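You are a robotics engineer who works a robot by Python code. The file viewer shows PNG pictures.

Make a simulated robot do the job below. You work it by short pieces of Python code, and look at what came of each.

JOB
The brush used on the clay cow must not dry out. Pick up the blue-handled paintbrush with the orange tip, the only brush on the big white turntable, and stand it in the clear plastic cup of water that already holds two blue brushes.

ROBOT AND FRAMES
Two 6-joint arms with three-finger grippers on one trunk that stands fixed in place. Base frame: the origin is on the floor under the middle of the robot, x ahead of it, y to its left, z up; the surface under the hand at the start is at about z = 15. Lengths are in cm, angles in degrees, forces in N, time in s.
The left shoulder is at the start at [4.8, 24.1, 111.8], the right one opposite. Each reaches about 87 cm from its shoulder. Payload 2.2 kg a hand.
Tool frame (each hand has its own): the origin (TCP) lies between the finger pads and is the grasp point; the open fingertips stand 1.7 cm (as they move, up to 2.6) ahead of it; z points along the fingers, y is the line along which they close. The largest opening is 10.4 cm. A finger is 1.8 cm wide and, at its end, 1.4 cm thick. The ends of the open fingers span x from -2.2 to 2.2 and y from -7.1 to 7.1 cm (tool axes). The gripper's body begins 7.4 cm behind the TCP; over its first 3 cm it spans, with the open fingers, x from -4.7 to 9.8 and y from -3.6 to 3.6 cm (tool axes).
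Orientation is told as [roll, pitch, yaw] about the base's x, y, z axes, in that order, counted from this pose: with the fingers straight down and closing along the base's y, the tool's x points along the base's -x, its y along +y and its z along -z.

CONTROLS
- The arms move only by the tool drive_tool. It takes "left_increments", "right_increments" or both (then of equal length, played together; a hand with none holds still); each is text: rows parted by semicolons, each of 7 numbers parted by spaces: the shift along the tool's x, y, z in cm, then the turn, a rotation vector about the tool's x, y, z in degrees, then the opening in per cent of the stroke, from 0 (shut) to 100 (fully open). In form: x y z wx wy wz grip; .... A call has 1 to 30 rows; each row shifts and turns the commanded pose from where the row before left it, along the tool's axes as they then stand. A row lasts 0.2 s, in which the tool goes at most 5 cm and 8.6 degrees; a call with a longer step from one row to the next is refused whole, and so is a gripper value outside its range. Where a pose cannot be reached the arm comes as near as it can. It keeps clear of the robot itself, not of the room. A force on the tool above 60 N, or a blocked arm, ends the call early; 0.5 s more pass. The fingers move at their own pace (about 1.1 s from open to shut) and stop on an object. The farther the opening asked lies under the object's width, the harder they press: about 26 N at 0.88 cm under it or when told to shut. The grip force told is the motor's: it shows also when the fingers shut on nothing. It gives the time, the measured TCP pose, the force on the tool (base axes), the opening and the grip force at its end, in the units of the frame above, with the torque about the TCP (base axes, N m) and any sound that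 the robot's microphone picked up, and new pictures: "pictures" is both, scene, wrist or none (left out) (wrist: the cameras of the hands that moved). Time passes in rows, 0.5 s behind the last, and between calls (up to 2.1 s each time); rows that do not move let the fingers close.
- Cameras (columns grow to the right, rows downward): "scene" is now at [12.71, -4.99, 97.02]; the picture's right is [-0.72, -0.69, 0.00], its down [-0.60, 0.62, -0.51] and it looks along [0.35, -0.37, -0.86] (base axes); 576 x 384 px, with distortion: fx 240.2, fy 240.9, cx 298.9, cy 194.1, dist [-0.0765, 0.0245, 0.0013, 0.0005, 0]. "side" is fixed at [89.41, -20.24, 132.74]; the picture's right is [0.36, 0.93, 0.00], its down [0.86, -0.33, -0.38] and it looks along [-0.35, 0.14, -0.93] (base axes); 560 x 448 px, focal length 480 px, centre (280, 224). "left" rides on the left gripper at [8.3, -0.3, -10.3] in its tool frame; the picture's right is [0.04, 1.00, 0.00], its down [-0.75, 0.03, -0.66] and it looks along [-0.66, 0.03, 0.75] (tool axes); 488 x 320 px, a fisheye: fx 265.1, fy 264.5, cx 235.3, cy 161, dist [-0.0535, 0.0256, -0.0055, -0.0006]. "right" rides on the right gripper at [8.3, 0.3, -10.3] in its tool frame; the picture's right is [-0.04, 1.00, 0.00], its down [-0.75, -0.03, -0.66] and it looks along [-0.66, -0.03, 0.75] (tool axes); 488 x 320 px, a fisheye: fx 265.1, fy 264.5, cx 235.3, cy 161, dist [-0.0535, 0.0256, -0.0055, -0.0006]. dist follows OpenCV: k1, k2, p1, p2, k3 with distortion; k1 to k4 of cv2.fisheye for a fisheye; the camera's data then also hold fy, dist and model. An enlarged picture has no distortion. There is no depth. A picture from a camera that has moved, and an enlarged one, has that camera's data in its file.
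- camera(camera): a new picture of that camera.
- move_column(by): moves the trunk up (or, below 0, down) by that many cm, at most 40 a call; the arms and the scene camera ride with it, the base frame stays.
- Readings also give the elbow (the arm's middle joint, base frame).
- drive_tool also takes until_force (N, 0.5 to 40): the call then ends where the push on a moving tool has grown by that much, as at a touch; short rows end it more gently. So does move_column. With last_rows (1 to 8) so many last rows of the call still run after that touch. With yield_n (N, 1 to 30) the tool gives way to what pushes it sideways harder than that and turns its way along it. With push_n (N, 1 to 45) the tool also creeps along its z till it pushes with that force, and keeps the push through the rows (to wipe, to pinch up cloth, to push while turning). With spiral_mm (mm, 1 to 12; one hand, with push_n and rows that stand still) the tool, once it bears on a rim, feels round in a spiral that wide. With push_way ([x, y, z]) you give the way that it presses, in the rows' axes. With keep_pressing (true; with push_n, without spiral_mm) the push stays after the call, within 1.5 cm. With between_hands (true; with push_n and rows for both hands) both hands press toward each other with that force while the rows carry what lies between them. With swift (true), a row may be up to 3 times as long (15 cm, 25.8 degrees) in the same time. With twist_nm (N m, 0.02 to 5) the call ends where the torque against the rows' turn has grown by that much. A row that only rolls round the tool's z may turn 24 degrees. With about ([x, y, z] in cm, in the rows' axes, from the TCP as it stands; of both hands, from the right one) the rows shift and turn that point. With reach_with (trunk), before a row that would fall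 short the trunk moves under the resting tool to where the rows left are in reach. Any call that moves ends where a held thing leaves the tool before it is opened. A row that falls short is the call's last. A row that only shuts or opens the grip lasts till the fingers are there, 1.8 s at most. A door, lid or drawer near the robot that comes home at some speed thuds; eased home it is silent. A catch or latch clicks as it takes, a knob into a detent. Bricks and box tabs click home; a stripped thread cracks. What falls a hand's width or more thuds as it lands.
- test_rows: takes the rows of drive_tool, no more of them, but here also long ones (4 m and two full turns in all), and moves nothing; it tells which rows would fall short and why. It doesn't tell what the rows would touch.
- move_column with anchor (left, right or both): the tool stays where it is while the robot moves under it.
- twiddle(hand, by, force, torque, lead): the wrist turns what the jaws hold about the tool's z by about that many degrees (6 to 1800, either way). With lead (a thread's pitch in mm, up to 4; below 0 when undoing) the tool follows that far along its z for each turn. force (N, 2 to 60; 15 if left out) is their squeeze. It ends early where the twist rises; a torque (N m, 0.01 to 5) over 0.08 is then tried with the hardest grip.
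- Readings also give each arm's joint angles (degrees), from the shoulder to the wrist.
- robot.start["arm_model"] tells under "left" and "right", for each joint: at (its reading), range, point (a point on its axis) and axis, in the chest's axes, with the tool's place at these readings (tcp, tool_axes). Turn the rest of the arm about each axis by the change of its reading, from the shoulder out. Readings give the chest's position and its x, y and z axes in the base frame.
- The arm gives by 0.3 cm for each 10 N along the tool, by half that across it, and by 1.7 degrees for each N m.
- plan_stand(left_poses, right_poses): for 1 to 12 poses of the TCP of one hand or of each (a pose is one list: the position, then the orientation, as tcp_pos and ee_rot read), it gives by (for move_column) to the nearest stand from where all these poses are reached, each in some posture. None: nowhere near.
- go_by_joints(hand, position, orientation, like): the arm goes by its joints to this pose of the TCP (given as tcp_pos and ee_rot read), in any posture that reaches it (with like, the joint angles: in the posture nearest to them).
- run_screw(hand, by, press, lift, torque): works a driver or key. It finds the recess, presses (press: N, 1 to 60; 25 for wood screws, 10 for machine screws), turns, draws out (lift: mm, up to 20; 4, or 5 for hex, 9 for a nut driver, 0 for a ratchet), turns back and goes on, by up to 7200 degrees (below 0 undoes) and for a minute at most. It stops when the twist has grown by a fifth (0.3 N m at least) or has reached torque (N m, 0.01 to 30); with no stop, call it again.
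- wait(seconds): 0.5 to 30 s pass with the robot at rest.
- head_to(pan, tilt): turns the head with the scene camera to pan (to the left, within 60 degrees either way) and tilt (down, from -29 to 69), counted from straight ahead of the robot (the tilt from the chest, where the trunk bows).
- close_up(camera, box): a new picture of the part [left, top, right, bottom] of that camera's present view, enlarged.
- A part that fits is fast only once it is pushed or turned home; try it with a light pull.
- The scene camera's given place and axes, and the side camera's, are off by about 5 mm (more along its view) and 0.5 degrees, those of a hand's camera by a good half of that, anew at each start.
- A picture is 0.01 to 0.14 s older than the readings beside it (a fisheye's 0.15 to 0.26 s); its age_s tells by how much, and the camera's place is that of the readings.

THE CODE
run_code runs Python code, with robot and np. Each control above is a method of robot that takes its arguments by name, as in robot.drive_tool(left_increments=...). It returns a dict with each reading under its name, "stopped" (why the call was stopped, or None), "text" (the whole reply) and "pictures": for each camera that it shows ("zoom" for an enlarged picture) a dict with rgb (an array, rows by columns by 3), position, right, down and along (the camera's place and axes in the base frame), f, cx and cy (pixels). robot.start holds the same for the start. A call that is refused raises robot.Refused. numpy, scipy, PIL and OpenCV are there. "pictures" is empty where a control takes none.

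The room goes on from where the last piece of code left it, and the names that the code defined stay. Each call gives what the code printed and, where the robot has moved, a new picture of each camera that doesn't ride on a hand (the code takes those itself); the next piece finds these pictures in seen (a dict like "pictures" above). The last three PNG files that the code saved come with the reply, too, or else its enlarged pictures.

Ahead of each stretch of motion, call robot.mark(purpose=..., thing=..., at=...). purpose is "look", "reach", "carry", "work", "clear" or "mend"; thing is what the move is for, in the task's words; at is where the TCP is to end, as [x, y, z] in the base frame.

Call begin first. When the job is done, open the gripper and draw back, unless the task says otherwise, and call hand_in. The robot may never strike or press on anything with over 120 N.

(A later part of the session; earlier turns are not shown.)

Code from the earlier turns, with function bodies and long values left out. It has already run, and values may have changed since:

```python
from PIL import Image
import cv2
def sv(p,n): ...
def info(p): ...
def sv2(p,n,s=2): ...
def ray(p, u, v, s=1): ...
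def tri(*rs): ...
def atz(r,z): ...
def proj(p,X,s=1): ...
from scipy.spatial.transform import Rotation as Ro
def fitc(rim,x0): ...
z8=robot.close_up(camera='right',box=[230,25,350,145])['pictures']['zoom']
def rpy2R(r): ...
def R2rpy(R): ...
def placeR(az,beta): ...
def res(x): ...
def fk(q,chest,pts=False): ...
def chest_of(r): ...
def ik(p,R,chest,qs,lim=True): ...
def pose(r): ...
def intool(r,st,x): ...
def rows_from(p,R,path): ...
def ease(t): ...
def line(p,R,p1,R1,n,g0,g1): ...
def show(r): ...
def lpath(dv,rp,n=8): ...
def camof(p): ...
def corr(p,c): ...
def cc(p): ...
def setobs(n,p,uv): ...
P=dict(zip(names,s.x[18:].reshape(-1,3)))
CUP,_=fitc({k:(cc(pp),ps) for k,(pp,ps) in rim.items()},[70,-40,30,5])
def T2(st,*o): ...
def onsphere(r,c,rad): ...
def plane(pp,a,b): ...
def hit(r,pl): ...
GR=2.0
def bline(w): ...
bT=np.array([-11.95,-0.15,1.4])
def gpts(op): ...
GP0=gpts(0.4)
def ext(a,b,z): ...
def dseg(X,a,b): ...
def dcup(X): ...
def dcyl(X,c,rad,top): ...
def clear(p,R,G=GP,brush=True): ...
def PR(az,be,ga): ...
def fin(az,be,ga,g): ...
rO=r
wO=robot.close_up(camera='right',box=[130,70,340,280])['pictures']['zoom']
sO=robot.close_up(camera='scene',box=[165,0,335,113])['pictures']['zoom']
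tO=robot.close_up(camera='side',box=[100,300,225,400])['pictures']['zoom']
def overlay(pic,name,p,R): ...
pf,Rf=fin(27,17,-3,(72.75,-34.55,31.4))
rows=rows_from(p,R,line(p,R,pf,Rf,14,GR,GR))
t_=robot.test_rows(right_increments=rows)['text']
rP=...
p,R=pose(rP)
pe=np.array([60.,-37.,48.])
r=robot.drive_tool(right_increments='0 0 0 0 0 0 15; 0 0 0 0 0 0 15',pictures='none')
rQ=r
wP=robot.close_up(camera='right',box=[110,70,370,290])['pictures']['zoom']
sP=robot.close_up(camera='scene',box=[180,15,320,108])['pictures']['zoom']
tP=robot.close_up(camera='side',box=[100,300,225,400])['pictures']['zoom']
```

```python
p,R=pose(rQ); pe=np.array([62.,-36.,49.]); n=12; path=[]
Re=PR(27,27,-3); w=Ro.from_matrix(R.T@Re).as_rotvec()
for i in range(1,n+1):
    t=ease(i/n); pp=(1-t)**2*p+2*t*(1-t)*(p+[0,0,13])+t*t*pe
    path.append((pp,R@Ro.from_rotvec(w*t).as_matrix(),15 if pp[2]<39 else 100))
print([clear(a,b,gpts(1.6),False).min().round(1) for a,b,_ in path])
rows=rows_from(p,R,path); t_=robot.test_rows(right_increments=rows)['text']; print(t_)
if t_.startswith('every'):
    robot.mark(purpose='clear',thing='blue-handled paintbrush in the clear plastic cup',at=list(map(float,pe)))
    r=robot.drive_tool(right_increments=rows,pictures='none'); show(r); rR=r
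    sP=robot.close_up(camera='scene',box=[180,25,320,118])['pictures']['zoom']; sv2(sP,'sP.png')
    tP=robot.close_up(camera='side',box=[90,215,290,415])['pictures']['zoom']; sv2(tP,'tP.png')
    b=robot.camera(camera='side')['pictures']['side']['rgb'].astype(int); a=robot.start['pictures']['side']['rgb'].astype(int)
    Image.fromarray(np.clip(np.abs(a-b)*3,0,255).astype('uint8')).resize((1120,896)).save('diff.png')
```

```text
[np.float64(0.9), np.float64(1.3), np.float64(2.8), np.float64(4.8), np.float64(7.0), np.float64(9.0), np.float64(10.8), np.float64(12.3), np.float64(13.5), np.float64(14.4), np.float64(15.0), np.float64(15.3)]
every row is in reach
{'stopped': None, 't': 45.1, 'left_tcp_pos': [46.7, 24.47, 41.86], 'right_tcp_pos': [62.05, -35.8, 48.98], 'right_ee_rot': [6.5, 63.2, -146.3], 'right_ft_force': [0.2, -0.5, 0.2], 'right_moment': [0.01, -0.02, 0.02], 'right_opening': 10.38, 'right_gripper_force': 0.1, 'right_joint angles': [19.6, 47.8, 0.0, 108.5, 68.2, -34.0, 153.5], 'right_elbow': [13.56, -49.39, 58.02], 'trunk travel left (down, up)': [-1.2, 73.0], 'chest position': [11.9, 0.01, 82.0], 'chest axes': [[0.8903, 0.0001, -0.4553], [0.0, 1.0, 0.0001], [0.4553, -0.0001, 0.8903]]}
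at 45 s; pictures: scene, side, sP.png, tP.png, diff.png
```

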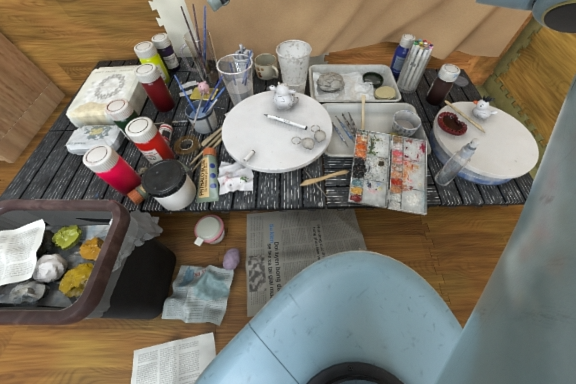

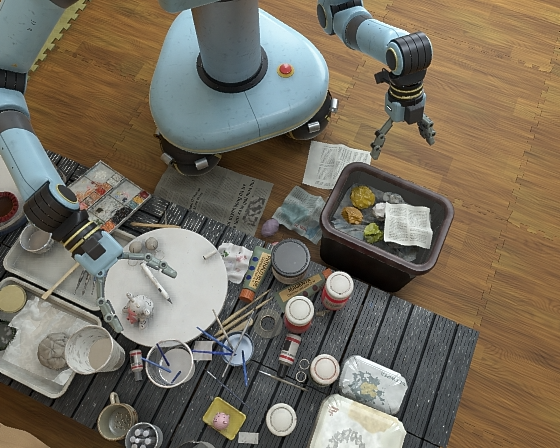

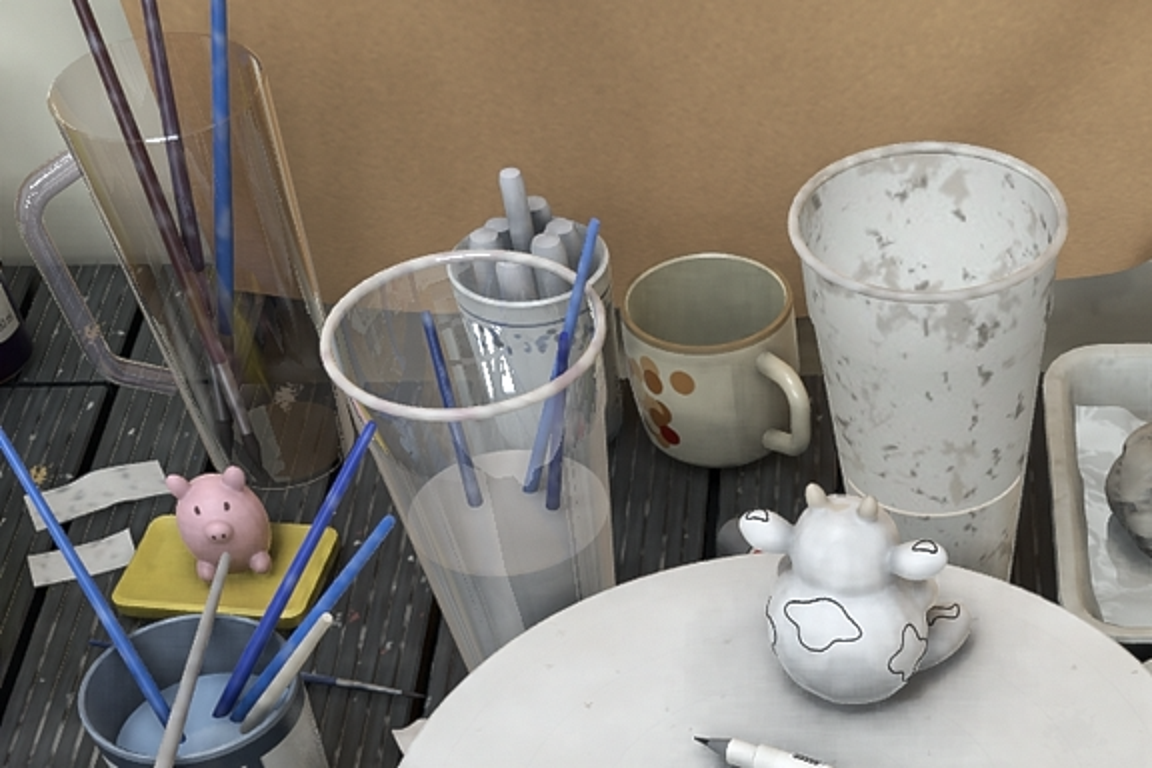

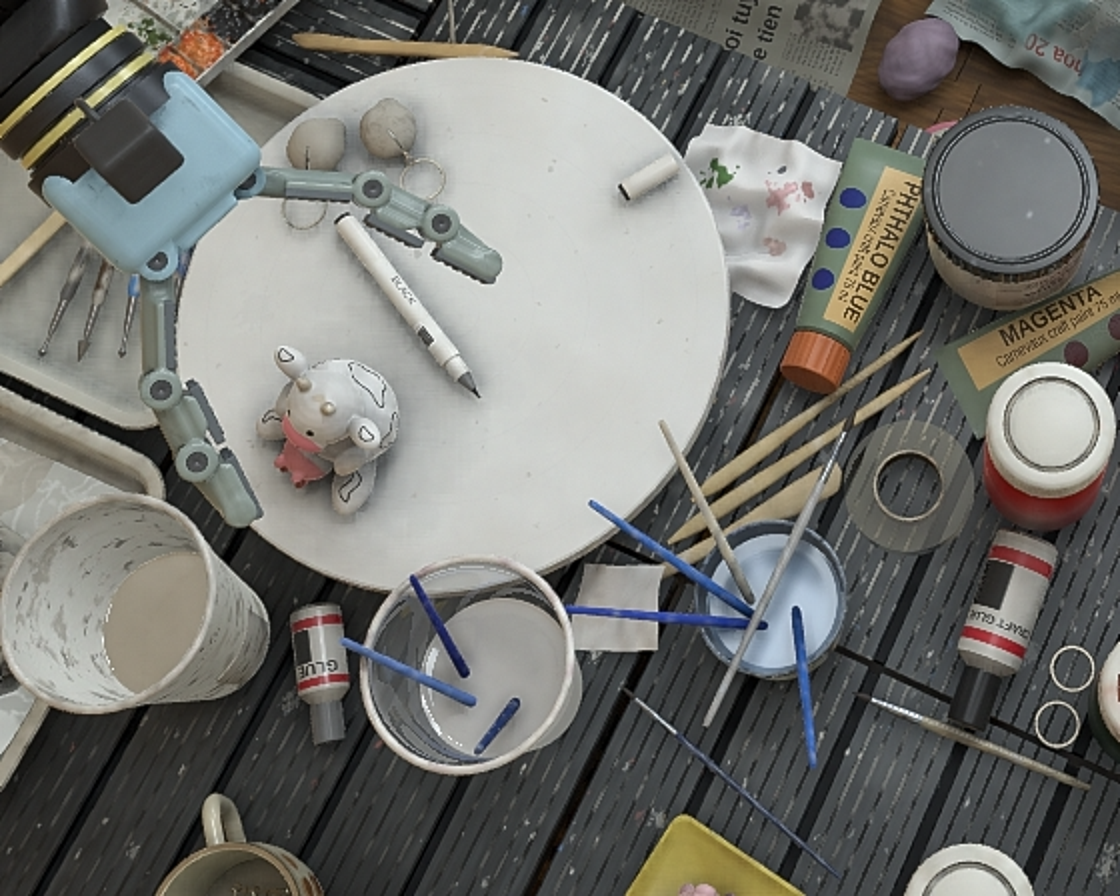

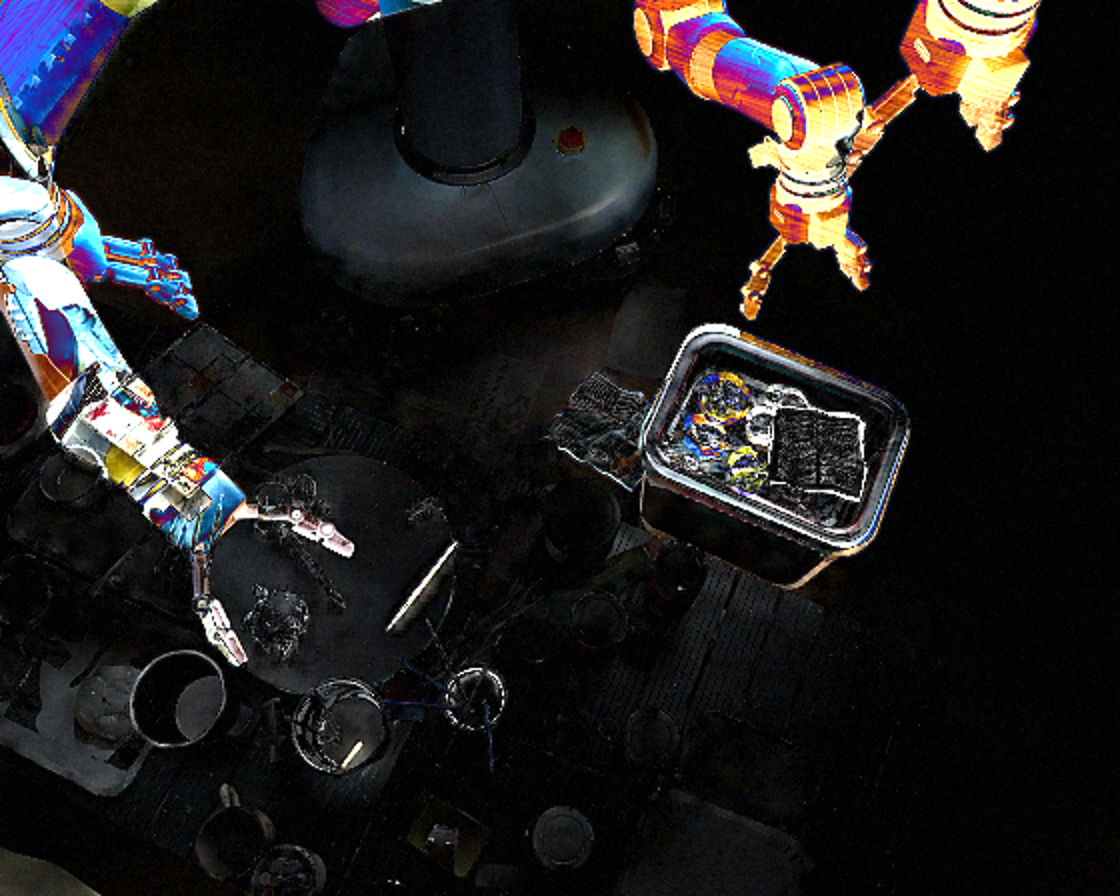

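```python
a=T2(rR,(sP,427,316),(tP,479,750));b=T2(rR,(sP,474,501),(tP,514,704));print(a,b)
v=b[0]-a[0];v/=np.linalg.norm(v);print('lean',np.degrees(np.arccos(-v[2])),'tip',a[0]+13.5*v)
```

```text
(array([ 74.79, -38.64,  27.99]), array([-14.67,   7.39,  18.47]), [0.02, 0.02]) (array([ 72.59, -37.4 ,  22.27]), array([-20.29,   4.97,  19.77]), [0.07, 0.07])
lean 23.82155111039047 tip [ 70.04003635 -35.96274776  15.6400945 ]
at 45 s; pictures: none, as the robot has not moved
```

Request:
hand_in()

```text
Handed in.
```

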